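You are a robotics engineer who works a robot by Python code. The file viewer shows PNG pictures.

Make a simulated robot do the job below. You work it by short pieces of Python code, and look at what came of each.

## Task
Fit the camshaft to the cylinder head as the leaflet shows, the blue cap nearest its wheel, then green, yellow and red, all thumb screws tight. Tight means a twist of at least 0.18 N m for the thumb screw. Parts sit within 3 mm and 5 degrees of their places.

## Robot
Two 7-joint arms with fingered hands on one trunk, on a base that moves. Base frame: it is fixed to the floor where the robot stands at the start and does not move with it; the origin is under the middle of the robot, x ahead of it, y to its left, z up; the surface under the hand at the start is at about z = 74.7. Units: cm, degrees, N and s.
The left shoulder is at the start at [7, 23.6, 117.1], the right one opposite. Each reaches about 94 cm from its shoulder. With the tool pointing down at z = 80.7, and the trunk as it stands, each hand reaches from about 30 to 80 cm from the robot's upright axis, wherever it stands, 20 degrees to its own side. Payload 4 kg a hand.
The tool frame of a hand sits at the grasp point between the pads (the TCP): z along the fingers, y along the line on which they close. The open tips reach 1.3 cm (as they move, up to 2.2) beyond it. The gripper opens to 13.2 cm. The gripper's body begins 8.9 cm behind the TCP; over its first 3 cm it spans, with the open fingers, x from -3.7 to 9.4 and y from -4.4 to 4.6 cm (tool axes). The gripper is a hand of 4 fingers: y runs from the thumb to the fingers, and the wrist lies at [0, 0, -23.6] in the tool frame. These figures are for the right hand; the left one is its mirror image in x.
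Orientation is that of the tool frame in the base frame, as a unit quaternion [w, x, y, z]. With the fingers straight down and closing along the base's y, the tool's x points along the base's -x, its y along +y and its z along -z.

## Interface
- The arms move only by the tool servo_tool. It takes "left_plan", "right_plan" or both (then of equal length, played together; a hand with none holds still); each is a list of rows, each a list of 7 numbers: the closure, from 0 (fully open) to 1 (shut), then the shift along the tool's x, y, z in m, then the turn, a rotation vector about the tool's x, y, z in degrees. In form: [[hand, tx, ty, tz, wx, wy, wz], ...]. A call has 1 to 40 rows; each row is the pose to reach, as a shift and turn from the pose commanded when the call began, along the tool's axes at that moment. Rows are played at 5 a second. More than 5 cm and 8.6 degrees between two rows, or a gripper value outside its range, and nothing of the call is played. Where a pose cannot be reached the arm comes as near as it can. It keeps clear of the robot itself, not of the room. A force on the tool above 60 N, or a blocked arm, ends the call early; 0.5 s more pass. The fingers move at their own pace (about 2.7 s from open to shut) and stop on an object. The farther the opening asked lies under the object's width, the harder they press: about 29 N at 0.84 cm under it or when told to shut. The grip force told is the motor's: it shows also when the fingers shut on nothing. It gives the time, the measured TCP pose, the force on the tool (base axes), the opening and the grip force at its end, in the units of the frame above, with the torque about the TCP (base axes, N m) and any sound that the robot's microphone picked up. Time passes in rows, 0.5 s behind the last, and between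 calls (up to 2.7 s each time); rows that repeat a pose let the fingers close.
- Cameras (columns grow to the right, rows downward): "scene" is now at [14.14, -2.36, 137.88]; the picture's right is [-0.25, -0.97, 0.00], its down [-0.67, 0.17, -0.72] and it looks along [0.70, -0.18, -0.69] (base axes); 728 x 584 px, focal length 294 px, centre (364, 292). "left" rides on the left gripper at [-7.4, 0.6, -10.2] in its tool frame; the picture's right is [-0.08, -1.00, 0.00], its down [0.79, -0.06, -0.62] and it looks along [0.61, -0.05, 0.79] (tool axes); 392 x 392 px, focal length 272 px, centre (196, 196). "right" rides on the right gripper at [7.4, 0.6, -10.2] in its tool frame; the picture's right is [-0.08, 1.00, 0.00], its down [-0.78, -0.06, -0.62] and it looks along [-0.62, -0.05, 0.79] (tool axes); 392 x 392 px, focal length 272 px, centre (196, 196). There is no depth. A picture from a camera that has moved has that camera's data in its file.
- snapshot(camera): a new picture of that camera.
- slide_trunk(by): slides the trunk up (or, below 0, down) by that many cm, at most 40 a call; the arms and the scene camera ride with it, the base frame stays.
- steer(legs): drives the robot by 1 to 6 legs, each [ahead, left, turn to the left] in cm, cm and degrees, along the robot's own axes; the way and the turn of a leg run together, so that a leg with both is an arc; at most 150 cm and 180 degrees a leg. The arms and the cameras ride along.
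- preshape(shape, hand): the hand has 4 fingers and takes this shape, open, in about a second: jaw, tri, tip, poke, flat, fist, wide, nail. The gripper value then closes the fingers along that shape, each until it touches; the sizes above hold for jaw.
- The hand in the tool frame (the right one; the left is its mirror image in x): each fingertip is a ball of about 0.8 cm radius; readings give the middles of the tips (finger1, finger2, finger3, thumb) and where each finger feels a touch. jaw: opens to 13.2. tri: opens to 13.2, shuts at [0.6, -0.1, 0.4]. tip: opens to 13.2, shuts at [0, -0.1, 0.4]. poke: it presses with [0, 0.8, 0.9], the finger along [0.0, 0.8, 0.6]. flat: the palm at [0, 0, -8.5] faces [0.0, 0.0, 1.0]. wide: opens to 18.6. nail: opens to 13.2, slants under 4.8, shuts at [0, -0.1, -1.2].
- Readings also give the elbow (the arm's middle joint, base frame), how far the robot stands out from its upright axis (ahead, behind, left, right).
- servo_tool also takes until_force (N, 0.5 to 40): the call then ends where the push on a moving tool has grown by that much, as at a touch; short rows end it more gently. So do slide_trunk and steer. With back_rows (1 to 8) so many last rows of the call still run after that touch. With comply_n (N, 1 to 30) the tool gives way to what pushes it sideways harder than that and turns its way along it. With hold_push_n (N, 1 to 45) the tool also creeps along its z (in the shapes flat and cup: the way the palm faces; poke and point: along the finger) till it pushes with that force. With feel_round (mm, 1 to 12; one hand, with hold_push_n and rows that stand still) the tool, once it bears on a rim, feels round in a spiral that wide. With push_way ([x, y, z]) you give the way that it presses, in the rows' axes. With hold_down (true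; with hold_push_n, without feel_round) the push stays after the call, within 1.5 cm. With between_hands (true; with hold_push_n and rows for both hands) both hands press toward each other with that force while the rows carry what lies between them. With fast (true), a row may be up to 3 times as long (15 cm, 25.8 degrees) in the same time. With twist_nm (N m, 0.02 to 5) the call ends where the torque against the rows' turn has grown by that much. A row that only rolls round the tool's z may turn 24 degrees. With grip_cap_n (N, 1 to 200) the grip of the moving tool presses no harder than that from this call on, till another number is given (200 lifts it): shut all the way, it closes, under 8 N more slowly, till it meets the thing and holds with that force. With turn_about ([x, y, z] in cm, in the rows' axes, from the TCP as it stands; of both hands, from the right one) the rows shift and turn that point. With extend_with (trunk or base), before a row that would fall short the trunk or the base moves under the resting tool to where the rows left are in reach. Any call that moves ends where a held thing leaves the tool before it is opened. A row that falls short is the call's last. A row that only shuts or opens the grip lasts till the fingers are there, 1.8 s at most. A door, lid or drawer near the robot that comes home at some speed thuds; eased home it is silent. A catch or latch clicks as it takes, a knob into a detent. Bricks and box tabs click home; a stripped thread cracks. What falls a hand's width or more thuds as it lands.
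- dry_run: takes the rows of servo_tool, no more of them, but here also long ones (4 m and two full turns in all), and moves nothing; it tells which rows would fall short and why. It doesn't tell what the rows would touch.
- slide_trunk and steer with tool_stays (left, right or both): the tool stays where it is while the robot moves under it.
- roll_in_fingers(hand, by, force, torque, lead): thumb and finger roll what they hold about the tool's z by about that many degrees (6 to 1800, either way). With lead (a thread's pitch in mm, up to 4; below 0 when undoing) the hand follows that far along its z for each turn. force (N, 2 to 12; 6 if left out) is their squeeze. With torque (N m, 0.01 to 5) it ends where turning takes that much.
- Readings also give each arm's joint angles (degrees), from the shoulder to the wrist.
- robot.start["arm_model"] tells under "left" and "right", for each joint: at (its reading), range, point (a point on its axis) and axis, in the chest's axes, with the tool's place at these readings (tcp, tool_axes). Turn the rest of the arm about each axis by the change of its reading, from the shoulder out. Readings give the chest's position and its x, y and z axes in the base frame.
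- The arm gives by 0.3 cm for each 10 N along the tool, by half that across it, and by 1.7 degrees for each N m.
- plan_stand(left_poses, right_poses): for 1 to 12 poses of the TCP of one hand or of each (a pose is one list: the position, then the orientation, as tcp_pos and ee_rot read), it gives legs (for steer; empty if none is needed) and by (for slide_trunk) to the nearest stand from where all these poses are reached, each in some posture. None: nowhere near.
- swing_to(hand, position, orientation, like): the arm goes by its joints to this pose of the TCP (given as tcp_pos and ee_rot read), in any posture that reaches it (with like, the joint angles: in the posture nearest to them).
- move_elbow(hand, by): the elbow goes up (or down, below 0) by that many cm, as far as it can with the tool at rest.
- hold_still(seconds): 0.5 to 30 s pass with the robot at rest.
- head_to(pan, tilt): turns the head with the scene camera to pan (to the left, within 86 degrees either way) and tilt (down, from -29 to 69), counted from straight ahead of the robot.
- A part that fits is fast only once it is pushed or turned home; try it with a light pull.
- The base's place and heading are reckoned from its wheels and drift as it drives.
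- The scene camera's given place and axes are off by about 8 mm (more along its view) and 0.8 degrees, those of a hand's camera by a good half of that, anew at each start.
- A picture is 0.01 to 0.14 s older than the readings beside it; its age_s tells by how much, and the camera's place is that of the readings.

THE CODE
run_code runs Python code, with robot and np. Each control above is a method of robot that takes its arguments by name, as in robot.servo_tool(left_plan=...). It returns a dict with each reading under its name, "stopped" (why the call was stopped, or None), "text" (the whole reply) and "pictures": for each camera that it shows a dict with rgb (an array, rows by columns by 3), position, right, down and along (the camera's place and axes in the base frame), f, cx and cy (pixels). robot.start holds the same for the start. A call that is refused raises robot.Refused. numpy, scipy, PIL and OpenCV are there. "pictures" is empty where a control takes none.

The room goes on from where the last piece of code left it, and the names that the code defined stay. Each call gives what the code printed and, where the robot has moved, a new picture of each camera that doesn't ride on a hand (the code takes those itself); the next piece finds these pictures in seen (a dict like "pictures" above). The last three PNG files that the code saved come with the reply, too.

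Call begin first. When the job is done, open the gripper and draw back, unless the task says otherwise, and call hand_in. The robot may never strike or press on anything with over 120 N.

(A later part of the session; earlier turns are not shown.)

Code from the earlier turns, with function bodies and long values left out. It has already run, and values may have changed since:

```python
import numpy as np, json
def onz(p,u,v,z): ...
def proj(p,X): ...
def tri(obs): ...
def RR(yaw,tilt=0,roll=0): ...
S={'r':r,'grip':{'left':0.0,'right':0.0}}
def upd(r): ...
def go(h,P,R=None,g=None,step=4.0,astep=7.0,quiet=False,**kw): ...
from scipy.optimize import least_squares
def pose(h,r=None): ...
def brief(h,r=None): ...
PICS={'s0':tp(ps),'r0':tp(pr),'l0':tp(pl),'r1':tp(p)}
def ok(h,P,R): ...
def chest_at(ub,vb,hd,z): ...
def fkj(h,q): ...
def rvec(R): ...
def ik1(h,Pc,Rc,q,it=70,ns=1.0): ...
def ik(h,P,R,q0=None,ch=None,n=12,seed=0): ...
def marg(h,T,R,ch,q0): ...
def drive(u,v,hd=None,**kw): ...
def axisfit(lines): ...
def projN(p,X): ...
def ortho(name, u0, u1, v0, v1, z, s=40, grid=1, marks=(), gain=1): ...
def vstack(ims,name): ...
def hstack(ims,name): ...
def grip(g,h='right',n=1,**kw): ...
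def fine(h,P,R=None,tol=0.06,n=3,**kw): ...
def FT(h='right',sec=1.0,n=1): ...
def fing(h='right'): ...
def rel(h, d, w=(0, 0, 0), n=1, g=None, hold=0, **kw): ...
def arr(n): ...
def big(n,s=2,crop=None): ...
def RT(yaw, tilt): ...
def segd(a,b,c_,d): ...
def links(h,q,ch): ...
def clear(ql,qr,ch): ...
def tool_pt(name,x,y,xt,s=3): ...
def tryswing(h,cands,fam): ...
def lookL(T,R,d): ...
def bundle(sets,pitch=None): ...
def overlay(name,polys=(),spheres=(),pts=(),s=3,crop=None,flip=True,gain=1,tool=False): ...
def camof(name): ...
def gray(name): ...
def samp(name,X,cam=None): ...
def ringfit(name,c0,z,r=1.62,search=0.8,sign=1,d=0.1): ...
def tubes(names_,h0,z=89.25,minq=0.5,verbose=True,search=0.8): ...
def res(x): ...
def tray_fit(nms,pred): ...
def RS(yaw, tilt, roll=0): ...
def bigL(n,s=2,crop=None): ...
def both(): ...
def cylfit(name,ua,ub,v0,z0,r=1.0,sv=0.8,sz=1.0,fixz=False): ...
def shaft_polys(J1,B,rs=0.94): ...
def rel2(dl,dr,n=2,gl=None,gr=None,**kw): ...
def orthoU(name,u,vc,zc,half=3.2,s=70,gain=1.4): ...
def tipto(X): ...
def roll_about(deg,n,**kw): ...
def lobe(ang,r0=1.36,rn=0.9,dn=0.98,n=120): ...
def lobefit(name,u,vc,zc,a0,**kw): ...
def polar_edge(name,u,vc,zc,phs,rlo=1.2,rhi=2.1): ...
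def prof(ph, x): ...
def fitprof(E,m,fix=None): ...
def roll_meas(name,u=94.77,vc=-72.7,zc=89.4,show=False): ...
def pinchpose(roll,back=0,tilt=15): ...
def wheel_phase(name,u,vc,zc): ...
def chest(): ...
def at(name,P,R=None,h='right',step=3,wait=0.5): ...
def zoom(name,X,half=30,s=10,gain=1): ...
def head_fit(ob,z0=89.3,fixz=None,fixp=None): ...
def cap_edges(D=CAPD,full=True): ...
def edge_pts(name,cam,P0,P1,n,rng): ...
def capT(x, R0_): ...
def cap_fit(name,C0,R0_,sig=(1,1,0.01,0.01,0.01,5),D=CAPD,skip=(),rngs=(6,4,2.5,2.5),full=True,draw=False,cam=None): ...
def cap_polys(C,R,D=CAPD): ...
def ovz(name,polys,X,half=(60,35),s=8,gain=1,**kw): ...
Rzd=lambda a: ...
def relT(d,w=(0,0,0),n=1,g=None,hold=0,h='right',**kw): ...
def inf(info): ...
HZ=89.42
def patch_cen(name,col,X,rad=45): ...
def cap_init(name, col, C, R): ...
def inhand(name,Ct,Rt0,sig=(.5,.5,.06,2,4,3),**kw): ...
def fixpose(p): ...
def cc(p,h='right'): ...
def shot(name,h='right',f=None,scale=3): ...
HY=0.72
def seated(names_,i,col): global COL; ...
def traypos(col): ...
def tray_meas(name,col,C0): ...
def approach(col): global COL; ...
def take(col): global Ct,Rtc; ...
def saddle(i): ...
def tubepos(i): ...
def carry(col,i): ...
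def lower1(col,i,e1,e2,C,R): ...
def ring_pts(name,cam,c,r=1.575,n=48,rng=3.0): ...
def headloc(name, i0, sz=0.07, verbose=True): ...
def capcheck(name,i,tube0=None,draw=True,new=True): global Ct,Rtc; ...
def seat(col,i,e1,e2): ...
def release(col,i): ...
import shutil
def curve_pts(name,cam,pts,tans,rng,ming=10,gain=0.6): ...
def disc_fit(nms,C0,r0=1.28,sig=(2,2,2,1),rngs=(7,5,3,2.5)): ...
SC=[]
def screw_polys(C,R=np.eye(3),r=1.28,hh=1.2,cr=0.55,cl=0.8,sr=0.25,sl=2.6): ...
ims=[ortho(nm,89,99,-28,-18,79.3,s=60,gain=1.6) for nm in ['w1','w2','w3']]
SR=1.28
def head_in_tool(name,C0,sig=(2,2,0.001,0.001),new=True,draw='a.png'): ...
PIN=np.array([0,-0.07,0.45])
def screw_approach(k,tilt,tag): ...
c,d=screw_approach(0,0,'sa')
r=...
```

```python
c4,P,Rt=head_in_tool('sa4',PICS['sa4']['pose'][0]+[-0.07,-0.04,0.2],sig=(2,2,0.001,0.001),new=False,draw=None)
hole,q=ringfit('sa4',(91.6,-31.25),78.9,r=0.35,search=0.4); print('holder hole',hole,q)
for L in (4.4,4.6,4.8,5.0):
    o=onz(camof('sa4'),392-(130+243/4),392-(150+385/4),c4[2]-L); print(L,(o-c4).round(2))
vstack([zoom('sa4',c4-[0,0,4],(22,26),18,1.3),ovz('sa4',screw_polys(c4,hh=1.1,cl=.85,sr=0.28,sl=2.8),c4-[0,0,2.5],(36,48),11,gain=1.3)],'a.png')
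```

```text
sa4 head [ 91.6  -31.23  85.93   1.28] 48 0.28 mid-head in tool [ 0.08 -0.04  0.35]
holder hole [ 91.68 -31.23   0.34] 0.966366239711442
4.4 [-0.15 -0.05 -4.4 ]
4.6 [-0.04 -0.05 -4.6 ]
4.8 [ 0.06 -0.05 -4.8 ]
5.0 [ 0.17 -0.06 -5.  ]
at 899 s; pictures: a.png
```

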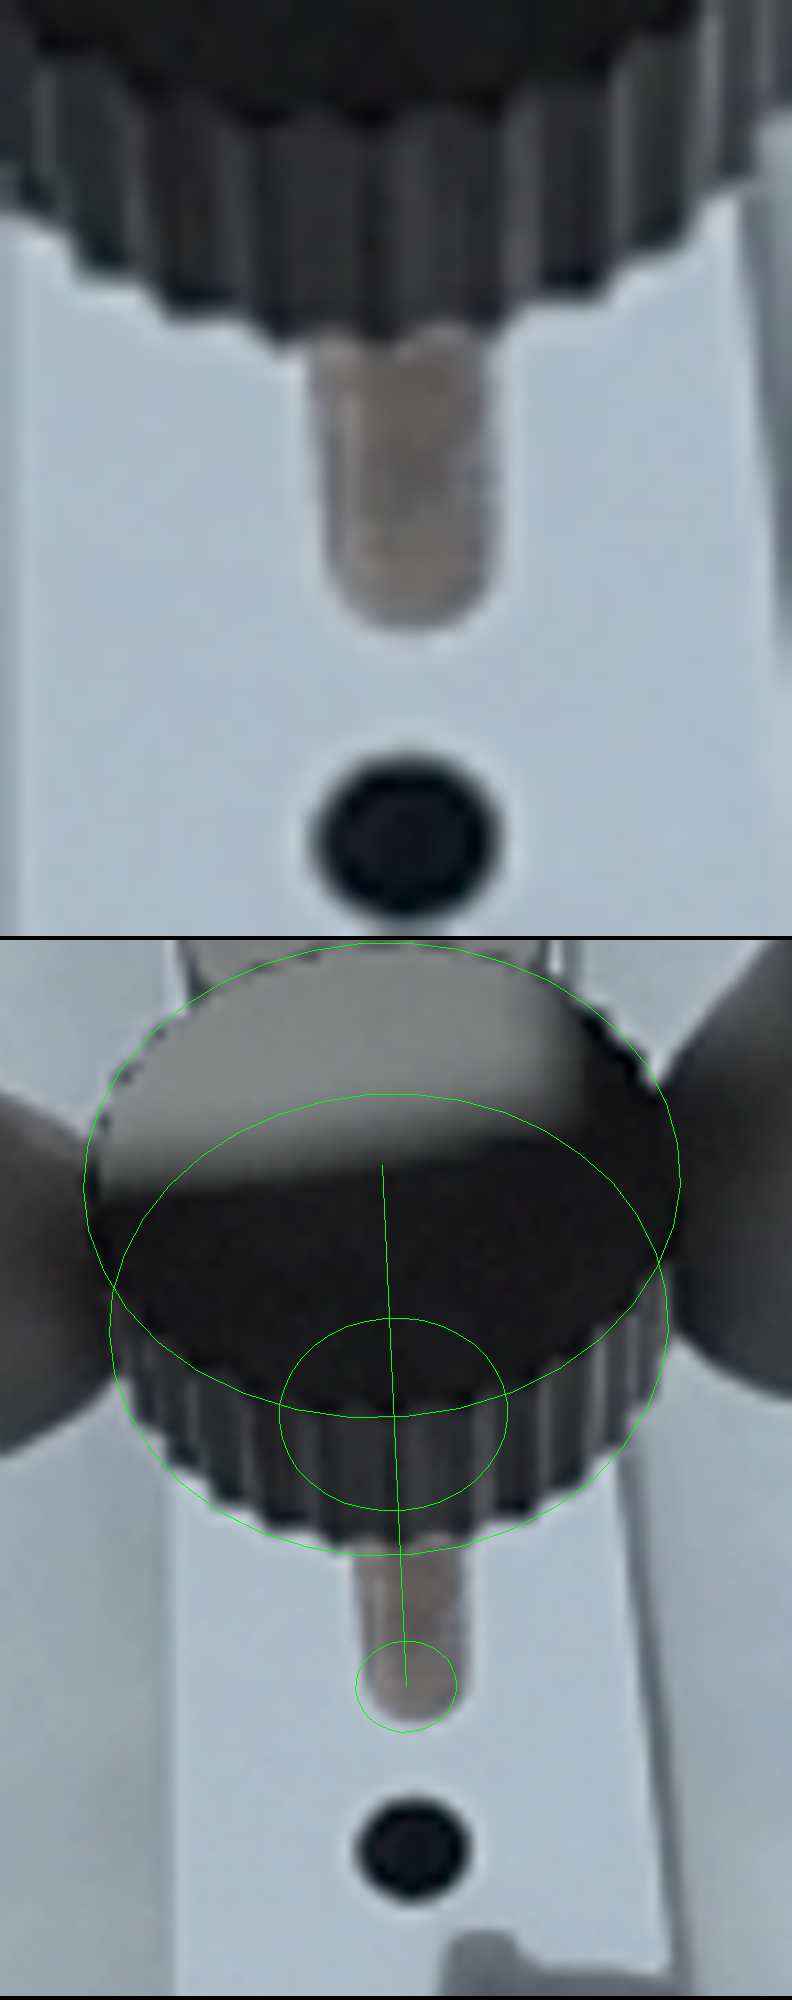

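```python
SL=4.65; CTOP=HZ+2.2
def tip_fit(name,C,R=np.eye(3),draw=True):
    # C: middle of the head's top; R: the screw's axes as expected. Fits the tip's sideways offset from the shank's outline.
    cam=camof(name); ax=R[:,2]; tip0=C-ax*SL; vdir=tip0-cam['position']; vdir/=np.linalg.norm(vdir)
    side=np.cross(ax,vdir); side/=np.linalg.norm(side); nearv=np.cross(side,ax); nearv*=-np.sign(nearv@vdir)
    x=np.array([0,0,0.27])
    def model(x):
        tip=tip0+x[0]*nearv+x[1]*side; a=(C-tip)/np.linalg.norm(C-tip); pts=[];tn=[]
        for s_ in (0.15,0.3,0.45,0.6,0.75,0.9):
            for sg in (-1,1): pts.append(tip+a*s_+sg*x[2]*side); tn.append(a)
        for t in np.radians(np.linspace(-70,70,11)):
            pts.append(tip+x[2]*(np.cos(t)*nearv+np.sin(t)*side)); tn.append(-np.sin(t)*nearv+np.cos(t)*side)
        return tip,pts,tn
    for rng in (4,3,2.5):
        tip,pts,tn=model(x); ms=curve_pts(name,cam,pts,tn,rng,ming=12,gain=0.8)
        def f(x):
            _,p_,_=model(x); return np.r_[[(proj(cam,p_[k])-uv)@nr/0.4 for k,uv,nr in ms],x[0]/0.3,x[1]/0.3,(x[2]-0.27)/0.015]
        o=least_squares(f,x,loss='soft_l1'); x=o.x
    tip,pts,tn=model(x); print(name,'tip off (near,side,r)',x.round(2),len(ms),'res %.2f'%(0.4*np.median(np.abs(o.fun))))
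    return tip,pts
tip,pts=tip_fit('sa4',c4); P,Rt=PICS['sa4']['pose']; TIPT=Rt.T@(tip-P); HEADT=Rt.T@(c4-P); print('tip in tool',TIPT,'head',HEADT)
def holepos(i): return np.r_[saddle(i)[:2]-2.22*Rzd(HY)[:2,1],CTOP]
def screw_carry(i,tilt,tag,hover=1.0):
    Rg=RT(0,tilt); H=holepos(i); Pg=H+[0,0,hover]-Rg@TIPT; p,_=pose('right')
    go('right',[min(p[0],Pg[0]+12,100),-40,97],Rg,step=3,quiet=True)
    go('right',[0.5*(min(p[0],100)+Pg[0]),-58,101.5],Rg,step=3,quiet=True)
    assert ok('right',[Pg[0],Pg[1],101.5],Rg)
    go('right',[Pg[0],Pg[1],101.5],Rg,step=3,quiet=True)
    assert ok('right',Pg,Rg)
    r=fine('right',Pg,Rg,n=1,until_force=2.5); assert not r['stopped']
def screw_check(name,i,new=True):
    if new: shot(name)
    P,Rt=PICS[name]['pose']; cam=camof(name); d=headloc(name,i)
    x,n,e=disc_fit([name],P+Rt@HEADT,SR,sig=(1,1,0.001,0.001),rngs=(4,3,2.5)); C=x[:3]
    H0=holepos(i)+d; h,q=ringfit(name,H0[:2],H0[2],r=0.32,search=0.2,d=0.07)
    tip=P+Rt@TIPT
    print('   head moved in tool',(Rt.T@(C-P)-HEADT).round(2),'hole fit-model',(h[:2]-H0[:2]).round(2),'r %.2f q %.2f'%(h[2],q),'to go (model hole)',(H0-tip).round(2),'(fit)',(h[:2]-tip[:2]).round(2))
    cir=lambda c,r_:[c+r_*np.array([np.cos(a),np.sin(a),0]) for a in np.linspace(0,2*np.pi,25)]
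    hstack([ovz(name,[cir(C,SR),cir(tip,0.27),cir(H0,0.32)],tip+[0,0,1.2],(45,45),9,gain=1.2),zoom(name,tip,(22,25),16,1.2)],'chk.png')
    return H0,np.r_[h[:2],H0[2]],tip
screw_carry(0,0,'sa'); H0,Hf,tip=screw_check('sa5',0)
```

```text
sa4 tip off (near,side,r) [-0.02 -0.06  0.29] 23 res 0.05
tip in tool [ 0.07 -0.08  4.45] head [ 0.08 -0.04 -0.2 ]
right t 907.1 pos [ 67.2  -74.64  96.88] z [0.003, -0.004, -1.0] yaw -0.4 F [ 0.4 -1.1  0.7] M [0.   0.01 0.03] w 2.18 gf 10.4 J [134.6, 38.5, 68.3, 116.9, 65.5, 24.8, 73.4] stop None
sa5 head offset [-0.05 -0.1   0.03  0.  ] [48, 40, 48, 0] rms 0.14
   head moved in tool [-0.04  0.    0.  ] hole fit-model [ 0.04 -0.05] r 0.35 q 0.72 to go (model hole) [-0.06 -0.09 -0.7 ] (fit) [-0.02 -0.14]
at 907 s; pictures: scene, chk.png
```

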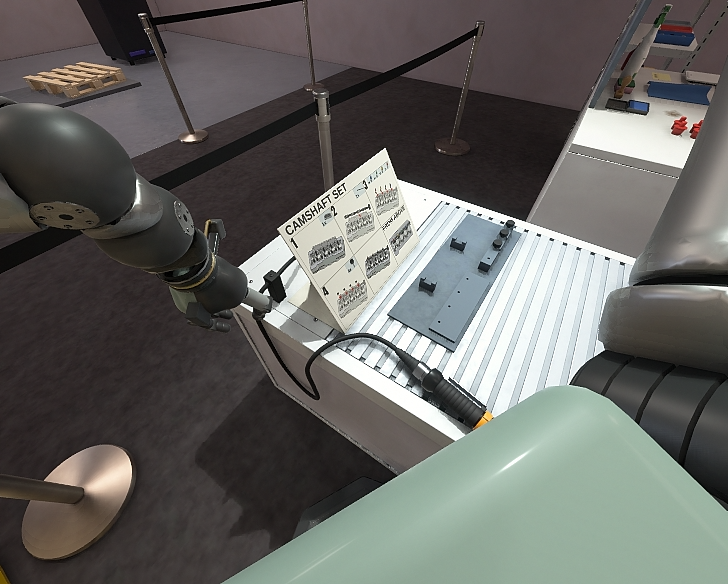

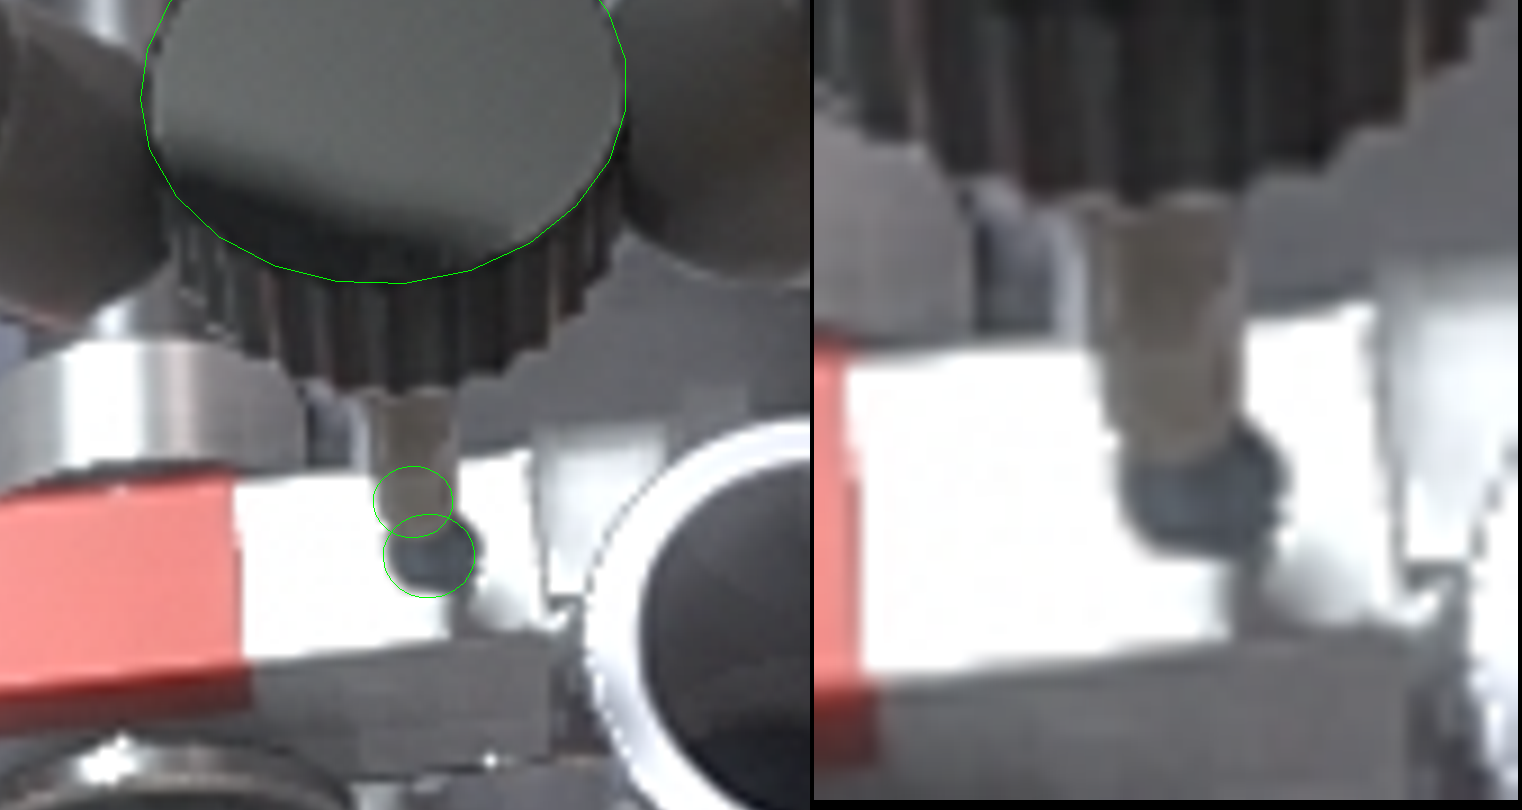

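```python
rel('right',[-0.03,-0.13,0],n=1,hold=1)
r=rel('right',[0,0,-0.5],n=4,hold=1,until_force=1.8)
H0,Hf,tip=screw_check('sa6',0); print(FT())
```

```text
right t 907.6 pos [ 67.06 -74.74  96.83] z [0.003, -0.004, -1.0] yaw -0.4 F [1.  0.2 0.1] M [-0.06  0.    0.  ] w 2.18 gf 9.7 J [134.7, 38.7, 68.1, 116.9, 65.5, 24.8, 73.2] stop None
right t 908.8 pos [ 67.22 -74.86  96.27] z [0.003, -0.004, -1.0] yaw -0.5 F [0.9 0.3 0.2] M [ 0.   -0.02  0.02] w 2.18 gf 10.2 J [134.6, 39.2, 68.7, 116.7, 65.1, 24.3, 73.3] stop None
sa6 head offset [-0.1  -0.03 -0.01 -0.02] [48, 42, 48, 0] rms 0.16
   head moved in tool [-0.03 -0.01  0.  ] hole fit-model [ 0.08 -0.09] r 0.39 q 0.68 to go (model hole) [-0.06  0.14 -0.22] (fit) [0.02 0.05]
(array([-0.16,  0.26, -0.25]), array([-0.  , -0.01, -0.02]))
at 910 s; pictures: scene, chk.png
```

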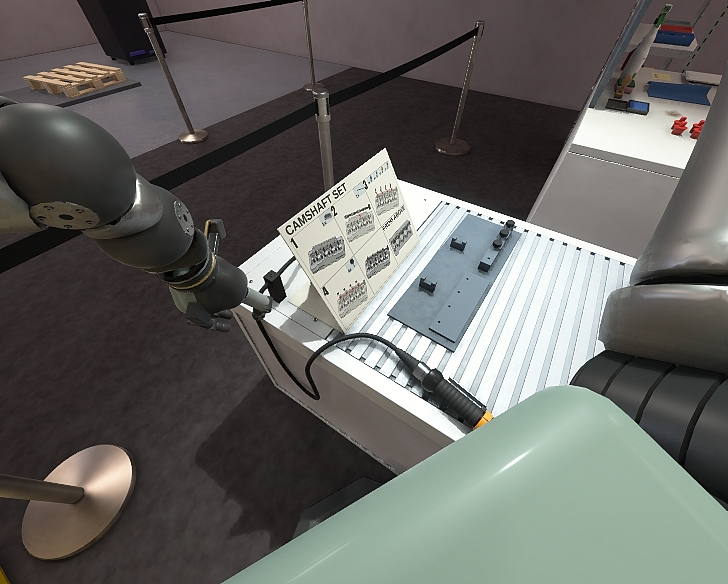

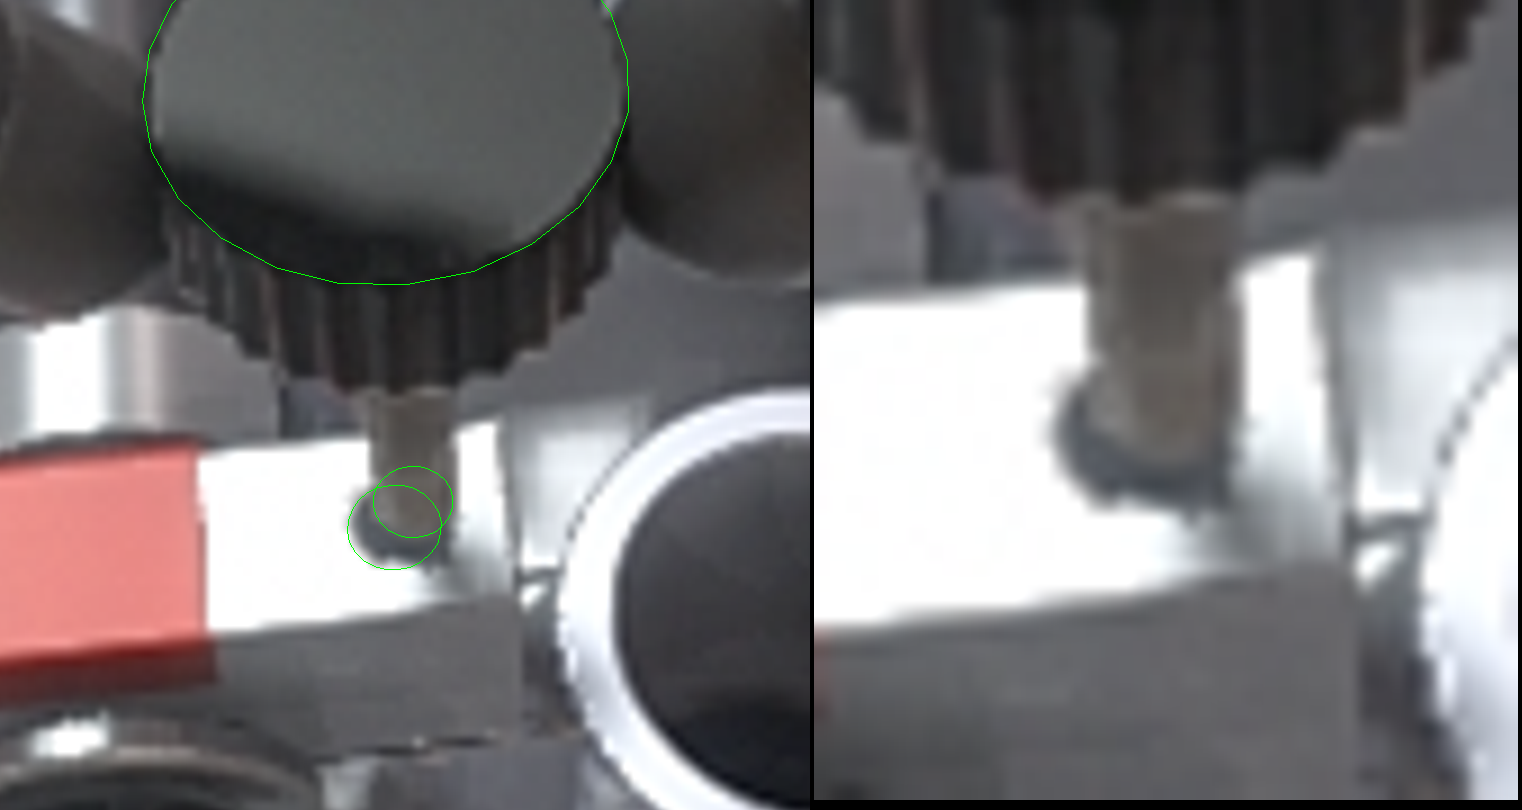

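```python
rel('right',[-0.01,0.08,0],n=1,hold=1)
H0,Hf,tip=screw_check('sa7',0); shutil.copy('chk.png','a.png')
r=rel('right',[0,0,-0.8],n=8,hold=1,until_force=2.0); print(FT())
H0,Hf,tip=screw_check('sa8',0)
```

```text
right t 910.4 pos [ 67.13 -74.75  96.37] z [0.003, -0.004, -1.0] yaw -0.4 F [0.7 0.4 0.3] M [-0.02  0.04  0.01] w 2.18 gf 10.1 J [134.5, 39.0, 68.8, 116.8, 65.1, 24.3, 73.3] stop None
sa7 head offset [-0.12  0.    0.05 -0.03] [48, 41, 48, 0] rms 0.15
   head moved in tool [-0.04 -0.01  0.  ] hole fit-model [ 0.02 -0.07] r 0.35 q 0.71 to go (model hole) [-0.07  0.04 -0.25] (fit) [-0.06 -0.04]
right t 912.3 pos [ 67.03 -74.75  95.55] z [0.003, -0.004, -1.0] yaw -0.4 F [-0.1  0.5  0.2] M [ 0.03  0.   -0.02] w 2.18 gf 10.0 J [134.2, 39.6, 69.7, 117.1, 64.5, 23.3, 73.0] stop None
(array([-0.04,  0.01,  0.01]), array([-0.01,  0.01,  0.01]))
sa8 head offset [-0.21 -0.04 -0.01 -0.01] [48, 44, 48, 0] rms 0.13
   head moved in tool [-0.05 -0.    0.  ] hole fit-model [ 0.04 -0.06] r 0.37 q 0.72 to go (model hole) [0.01 0.04 0.5 ] (fit) [ 0.05 -0.02]
at 913 s; pictures: scene, a.png, chk.png
```

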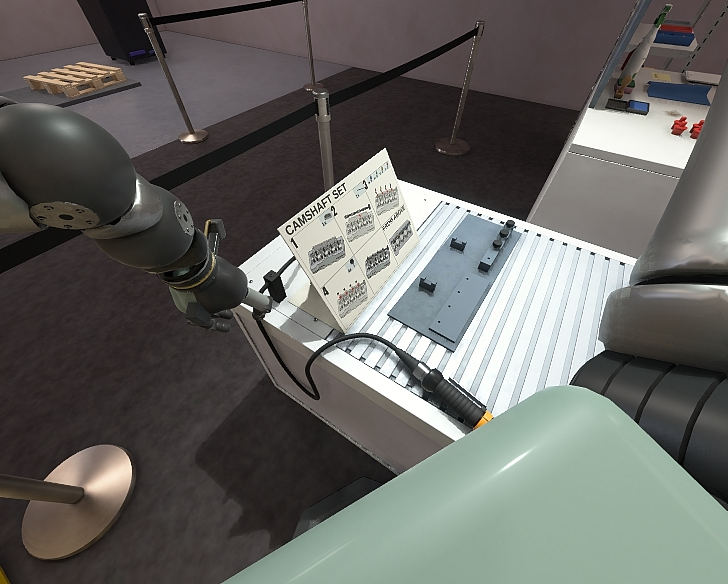

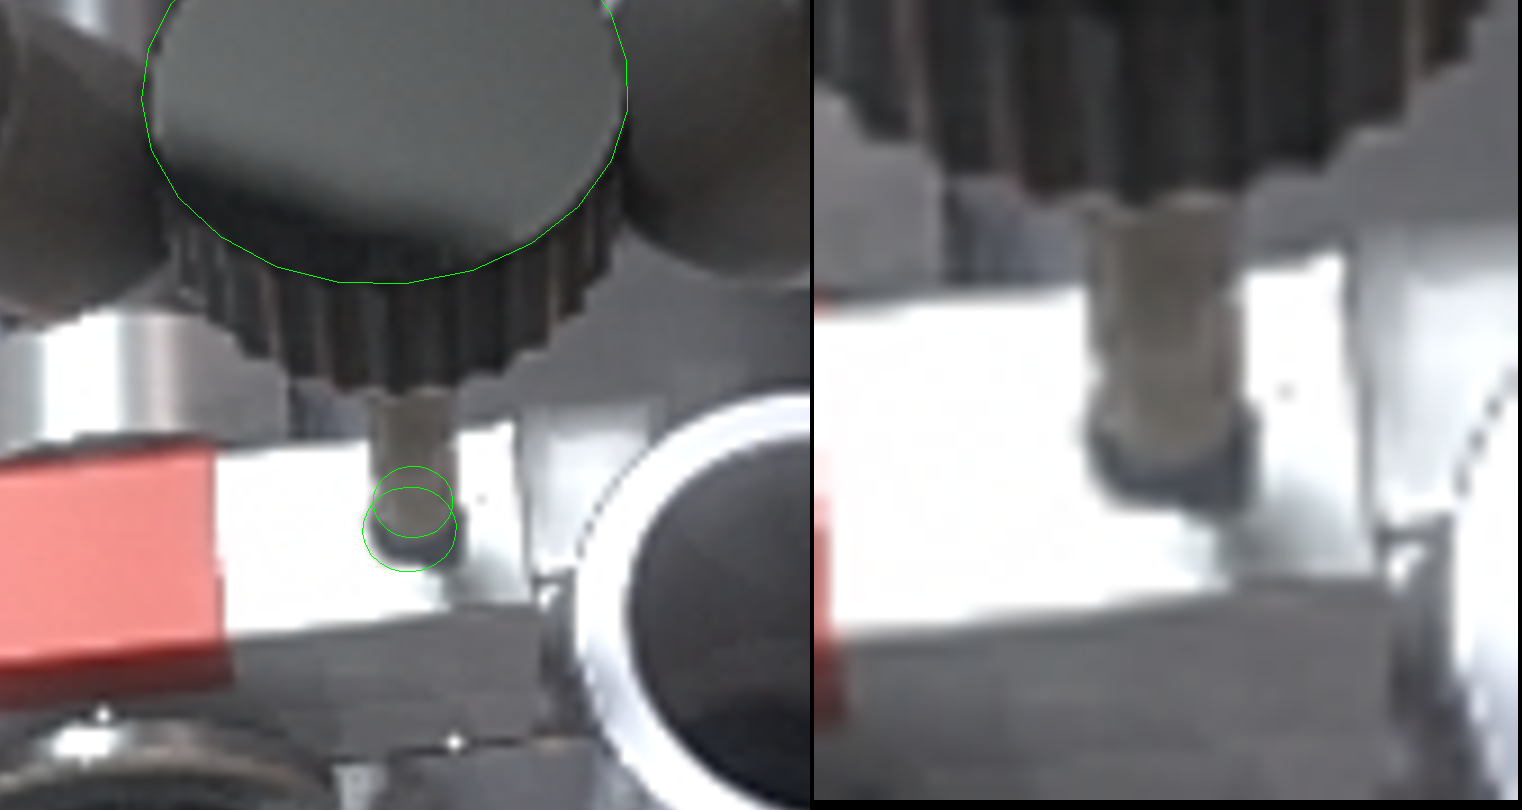

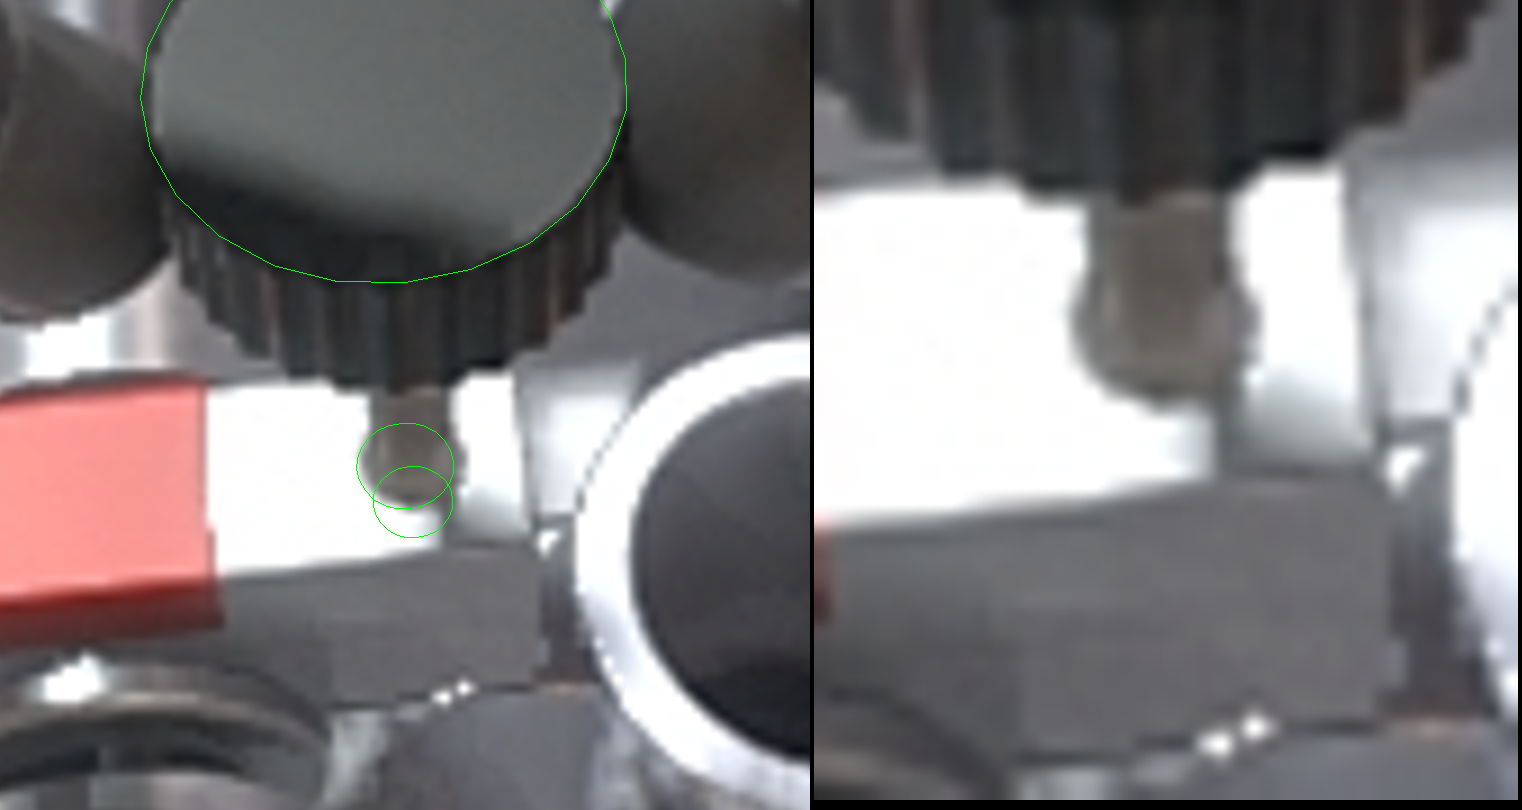

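```python
r=rel('right',[0,0,-2.3],n=16,hold=1,until_force=2.5); print(FT()); print(r['text'][-400:])
H0,Hf,tip=screw_check('sa9',0); fing()
```

```text
right t 917.0 pos [ 67.08 -74.69  93.59] z [0.003, -0.004, -1.0] yaw -0.4 F [-0.1 -1.7 -1.1] M [ 0.04 -0.02  0.01] w 2.18 gf 10.3 J [133.3, 41.2, 72.6, 117.2, 62.9, 20.8, 72.6] stop stopped in row 16 (right hand): the force on the tool changed by as much as was asked; the commanded pose now lies on the row's line, as far along as the tool got
(array([ 0.44, -2.29, -1.47]), array([0.03, 0.01, 0.  ]))
bot x, y, heading: [20.81, -40.94, 75.0]
stands out: [53.2, 28.8, 39.6, 68.6]
chest position: [21.37, -40.95, 118.27]
chest axes: [[0.2618, 0.9651, -0.0021], [-0.9651, 0.2618, 0.0021], [0.0026, 0.0015, 1.0]]
head pan, tilt: [-27.0, 49.9]
stopped in row 16 (right hand): the force on the tool changed by as much as was asked; the commanded pose now lies on the row's line, as far along as the tool got
sa9 head offset [-0.18 -0.02  0.05 -0.04] [34, 48, 48, 0] rms 0.19
   head moved in tool [-0.03 -0.06  0.  ] hole fit-model [-0.29 -0.12] r 0.28 q 0.15 to go (model hole) [-0.09  0.04  2.54] (fit) [-0.38 -0.08]
{'right_gripper_width': 2.18, 'right_grasp_force': 10.2, 'right_fingertips': [[2.25, 8.12, 0.35], [0.05, 1.86, 0.48], [-2.31, 7.82, 0.32], [-0.03, -2.13, 0.29]], 'right_touch': [None, [-0.08, 1.21, 0.47], None, [0.1, -1.45, 0.3]]}
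at 918 s; pictures: scene, chk.png
```

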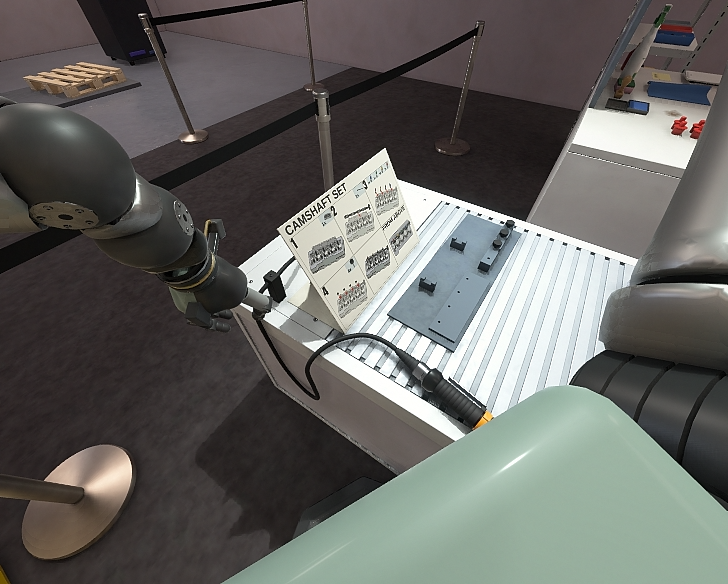

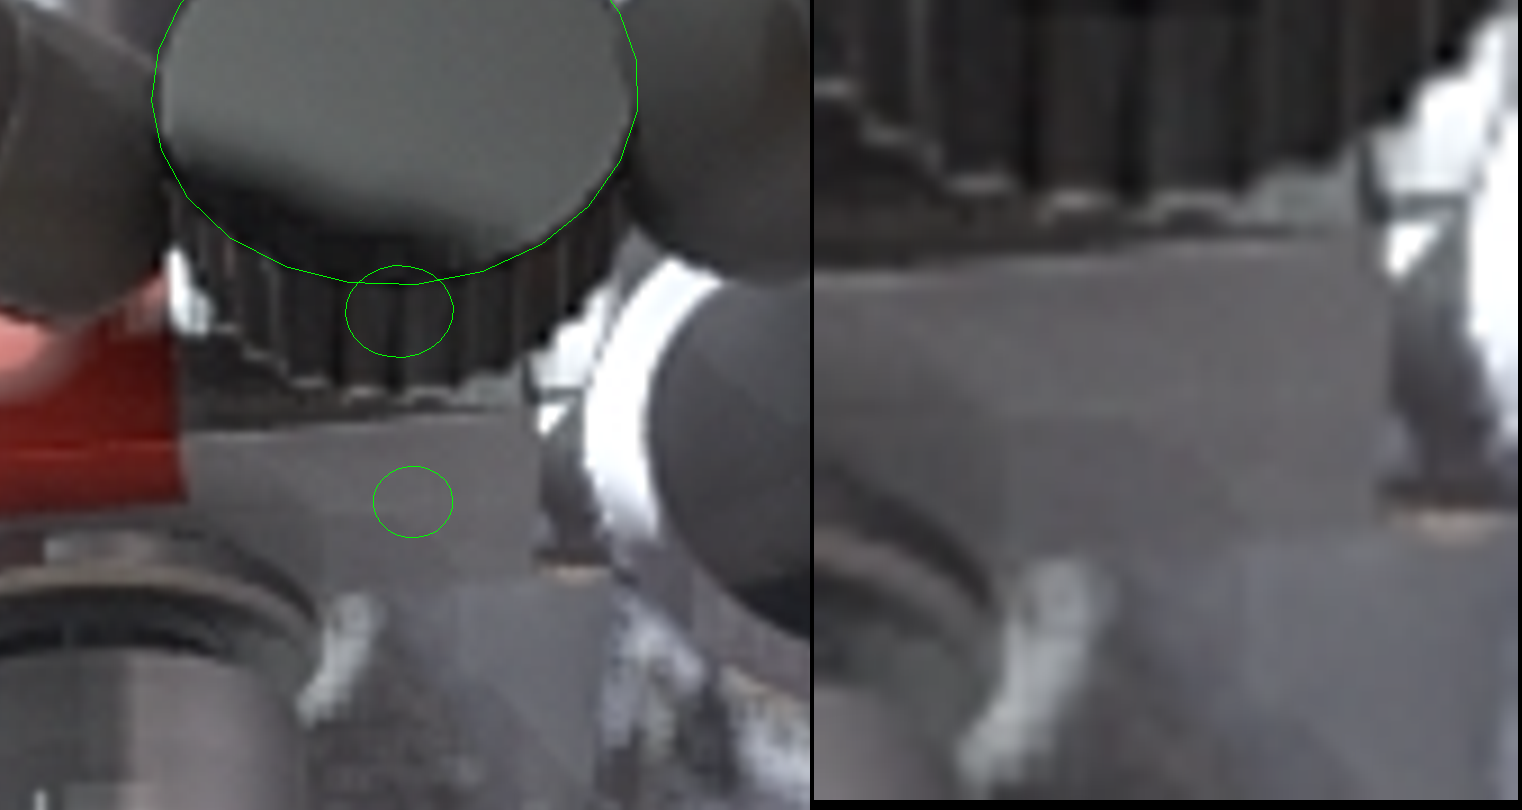

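```python
rel('right',[0.0,-0.08,-0.04],n=1,hold=1); print(FT())
def roll(by,**kw):
    r=upd(robot.roll_in_fingers(hand='right',by=by,**kw)); t=r['text']
    print({k:v for k,v in r.items() if k not in S['keys']}); print('TEXT:',t[t.find('head pan'):]); brief('right'); return r
S['keys']=set(S['r'].keys())
r=roll(180,force=6,torque=0.08,lead=1.0); fing()
shot('sa10'); big('sa10',3).save('a.png')
```

```text
right t 918.4 pos [ 67.08 -74.69  93.57] z [0.003, -0.004, -1.0] yaw -0.4 F [ 2.2 -2.3 -1. ] M [ 0.02 -0.01  0.01] w 2.18 gf 9.5 J [133.3, 41.2, 72.6, 117.2, 62.9, 20.7, 72.5] stop None
(array([ 1.87, -1.54, -0.58]), array([0.05, 0.02, 0.03]))
{'fingers rolled': 180.0, 'strokes': 3}
TEXT: head pan, tilt: [-27.0, 49.9]
fingers rolled: 180.0
strokes: 3
right t 937.4 pos [ 67.05 -74.68  93.57] z [0.002, -0.002, -1.0] yaw -0.3 F [ 0.6 -0.2  0.1] M [0.01 0.04 0.  ] w 2.95 gf 0.1 J [132.8, 41.5, 72.6, 117.0, 63.5, 20.7, 72.7] stop None
{'right_gripper_width': 2.95, 'right_grasp_force': 0.1, 'right_fingertips': [[2.24, 10.26, -1.24], [-0.04, 2.43, 0.64], [-2.33, 10.19, -1.19], [-0.02, -2.53, 0.44]]}
at 937 s; pictures: scene, a.png
```

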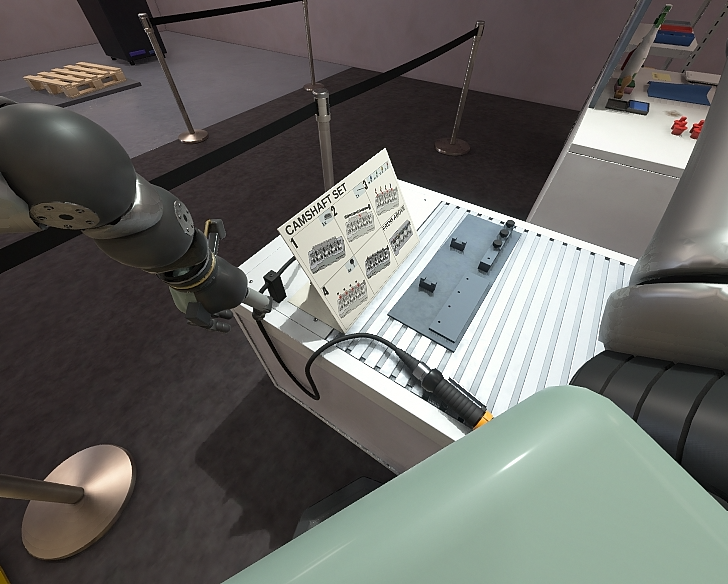

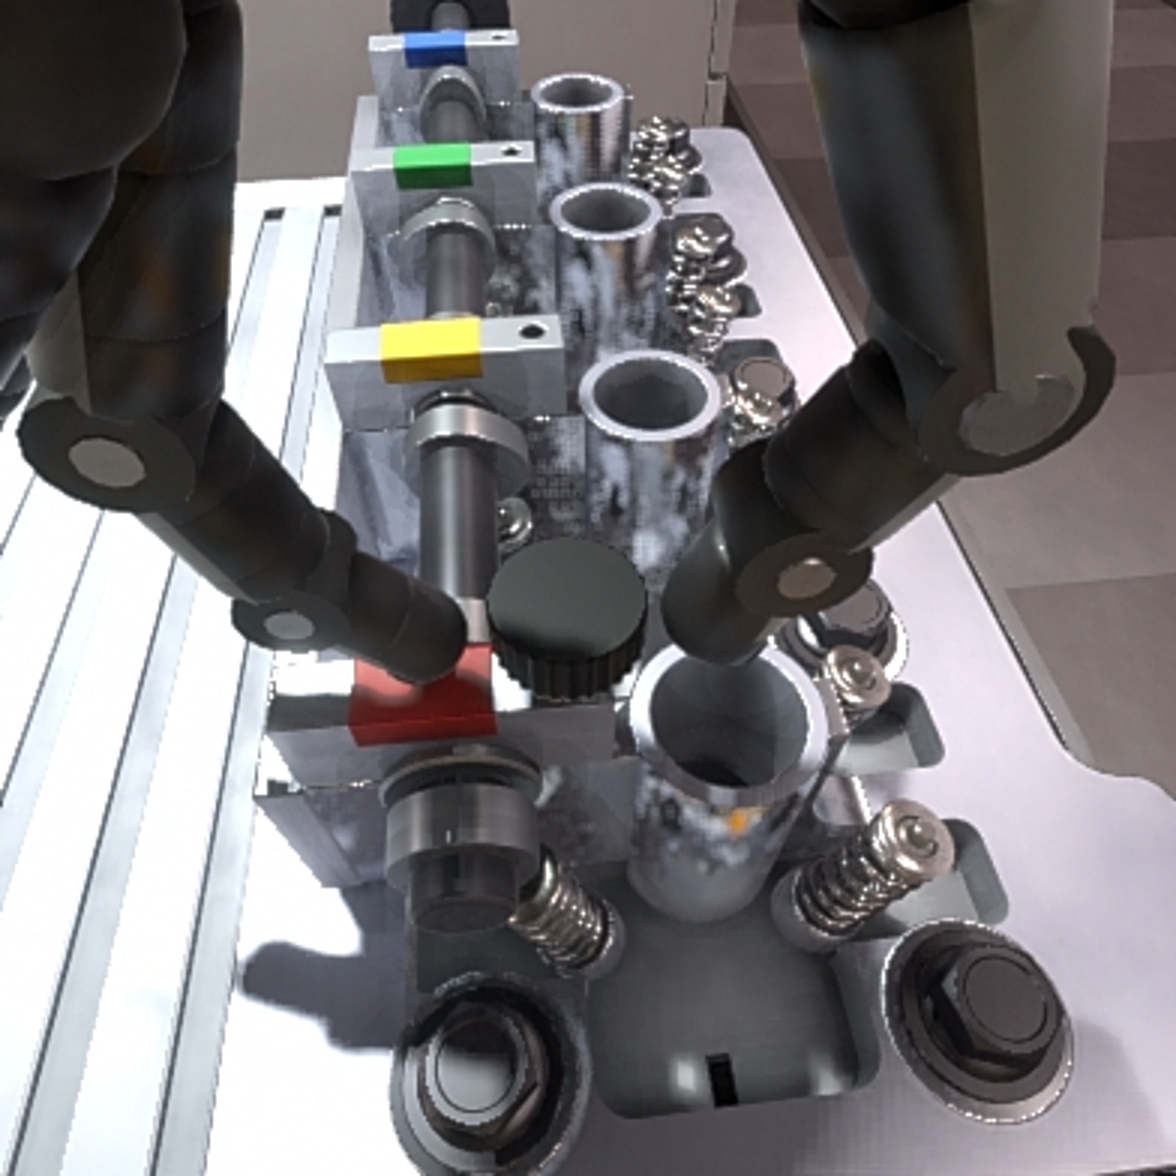

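```python
S['grip']['right']=0.775
def screw_h(name,i,new=True):
    if new: shot(name)
    d=headloc(name,i,verbose=False); H0=holepos(i)+d+[0.0,-0.03,0]
    x,n,e=disc_fit([name],H0+[0,0,2.1],SR,sig=(0.001,1,2,0.001),rngs=(6,4,2.5)); P,Rt=PICS[name]['pose']
    print(name,'head top over cap %.3f'%(x[2]-H0[2]),'v off %.2f'%(x[1]-H0[1]),n,round(e,2),'mid-head in tool',(Rt.T@(x[:3]-[0,0,.55]-P)).round(2)); return x[:3],d
screw_h('sa9',0,False); screw_h('sa10',0,False)
r=roll(360,force=6,torque=0.08,lead=1.0); screw_h('sa11',0)
hstack([zoom(n,holepos(0)+[0,0,1],(45,45),8,1.4) for n in ['sa10','sa11']],'a.png')
```

```text
sa9 head top over cap 2.218 v off -0.01 45 0.86 mid-head in tool [ 0.13 -0.1   0.25]
sa10 head top over cap 2.175 v off -0.01 48 0.57 mid-head in tool [ 0.09 -0.09  0.28]
{'fingers rolled': 360.0, 'strokes': 3}
TEXT: head pan, tilt: [-27.0, 49.9]
fingers rolled: 360.0
strokes: 3
right t 965.0 pos [ 67.14 -74.84  93.44] z [0.004, -0.003, -1.0] yaw -0.8 F [-0.5  0.4  0.3] M [ 0.    0.01 -0.02] w 2.84 gf 0.1 J [131.7, 41.8, 72.9, 116.9, 64.3, 20.1, 73.2] stop None
sa11 head top over cap 2.087 v off 0.00 44 0.47 mid-head in tool [ 0.11 -0.03  0.18]
at 965 s; pictures: scene, a.png
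```

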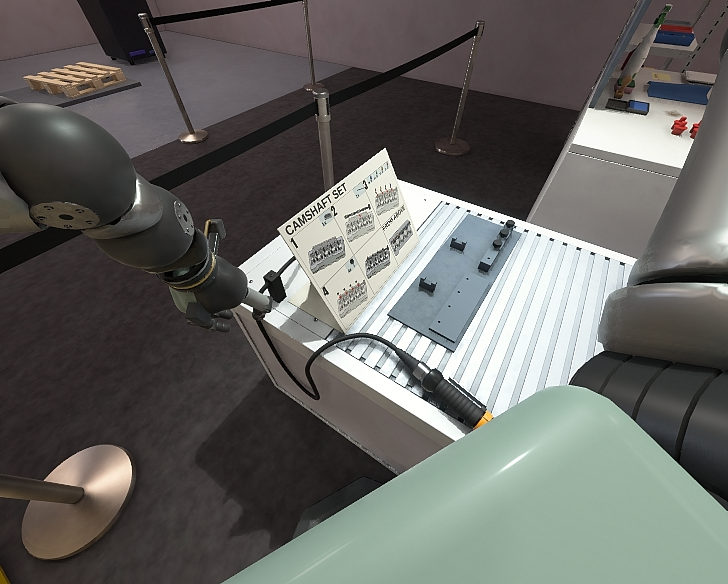

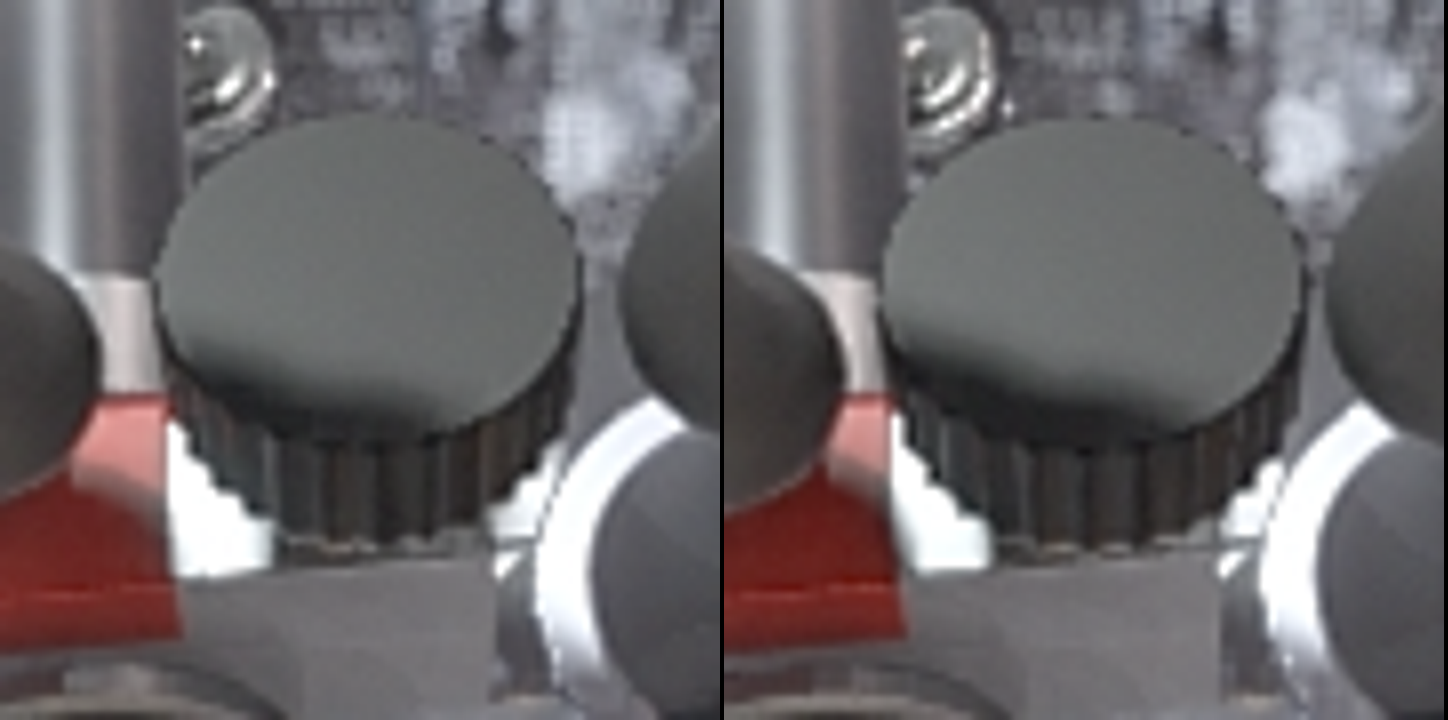

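```python
r=roll(900,force=6,torque=0.08,lead=1.0); screw_h('sa12',0)
hstack([zoom(n,holepos(0)+[0,0,1],(45,45),8,1.4) for n in ['sa11','sa12']],'a.png')
```

```text
{'fingers rolled': 900.0, 'strokes': 6}
TEXT: head pan, tilt: [-27.0, 49.9]
fingers rolled: 900.0
strokes: 6
right t 1026.5 pos [ 67.12 -74.89  93.14] z [0.001, -0.006, -1.0] yaw -1.4 F [-0.8  0.5 -1.2] M [-0.   -0.04  0.  ] w 2.99 gf 0.1 J [130.4, 42.3, 73.3, 116.9, 65.0, 19.3, 74.2] stop None
sa12 head top over cap 1.856 v off -0.00 48 0.38 mid-head in tool [0.05 0.06 0.16]
at 1026 s; pictures: scene, a.png
```

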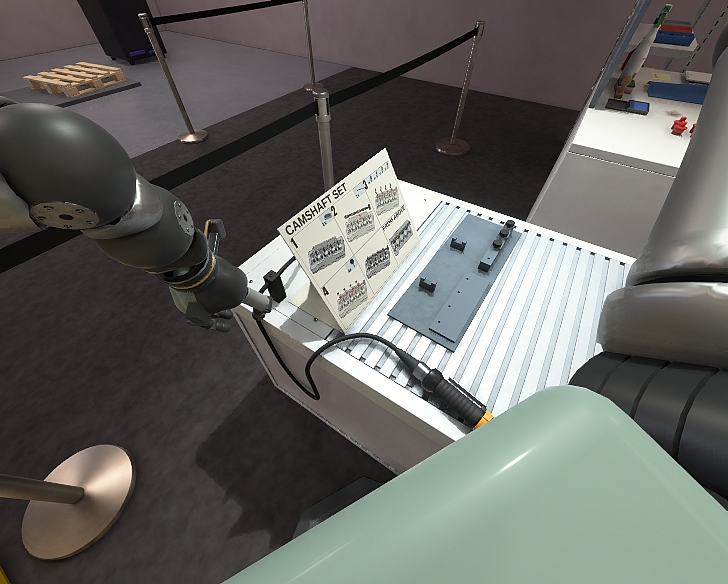

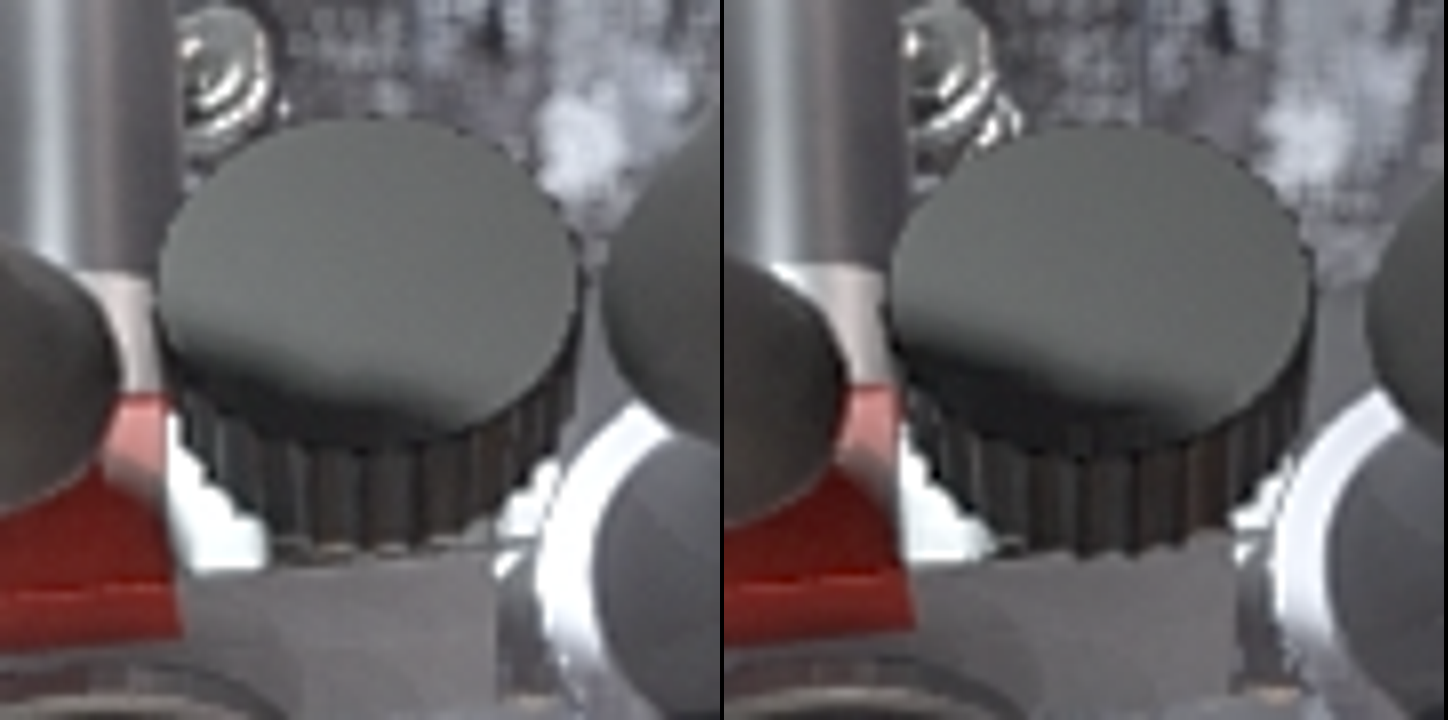

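```python
r=roll(540,force=6,torque=0.08,lead=1.0); screw_h('sa13',0)
hstack([zoom(n,holepos(0)+[0,0,1],(45,45),8,1.4) for n in ['sa12','sa13']],'a.png')
```

```text
{'fingers rolled': 54.0, 'strokes': 2}
TEXT: head pan, tilt: [-27.0, 49.9]
fingers rolled: 54.0
strokes: 2
stopped: the twist at the wrist rose to the torque asked for
right t 1043.2 pos [ 67.15 -74.94  93.01] z [-0.005, -0.005, -1.0] yaw -3.2 F [ 1.1  1.  -0.1] M [ 0.01 -0.01  0.  ] w 3.05 gf 0.1 J [130.6, 42.4, 73.5, 116.5, 64.7, 19.8, 76.1] stop the twist at the wrist rose to the torque asked for
sa13 head top over cap 1.858 v off -0.01 46 0.46 mid-head in tool [0.12 0.08 0.07]
at 1043 s; pictures: scene, a.png
```

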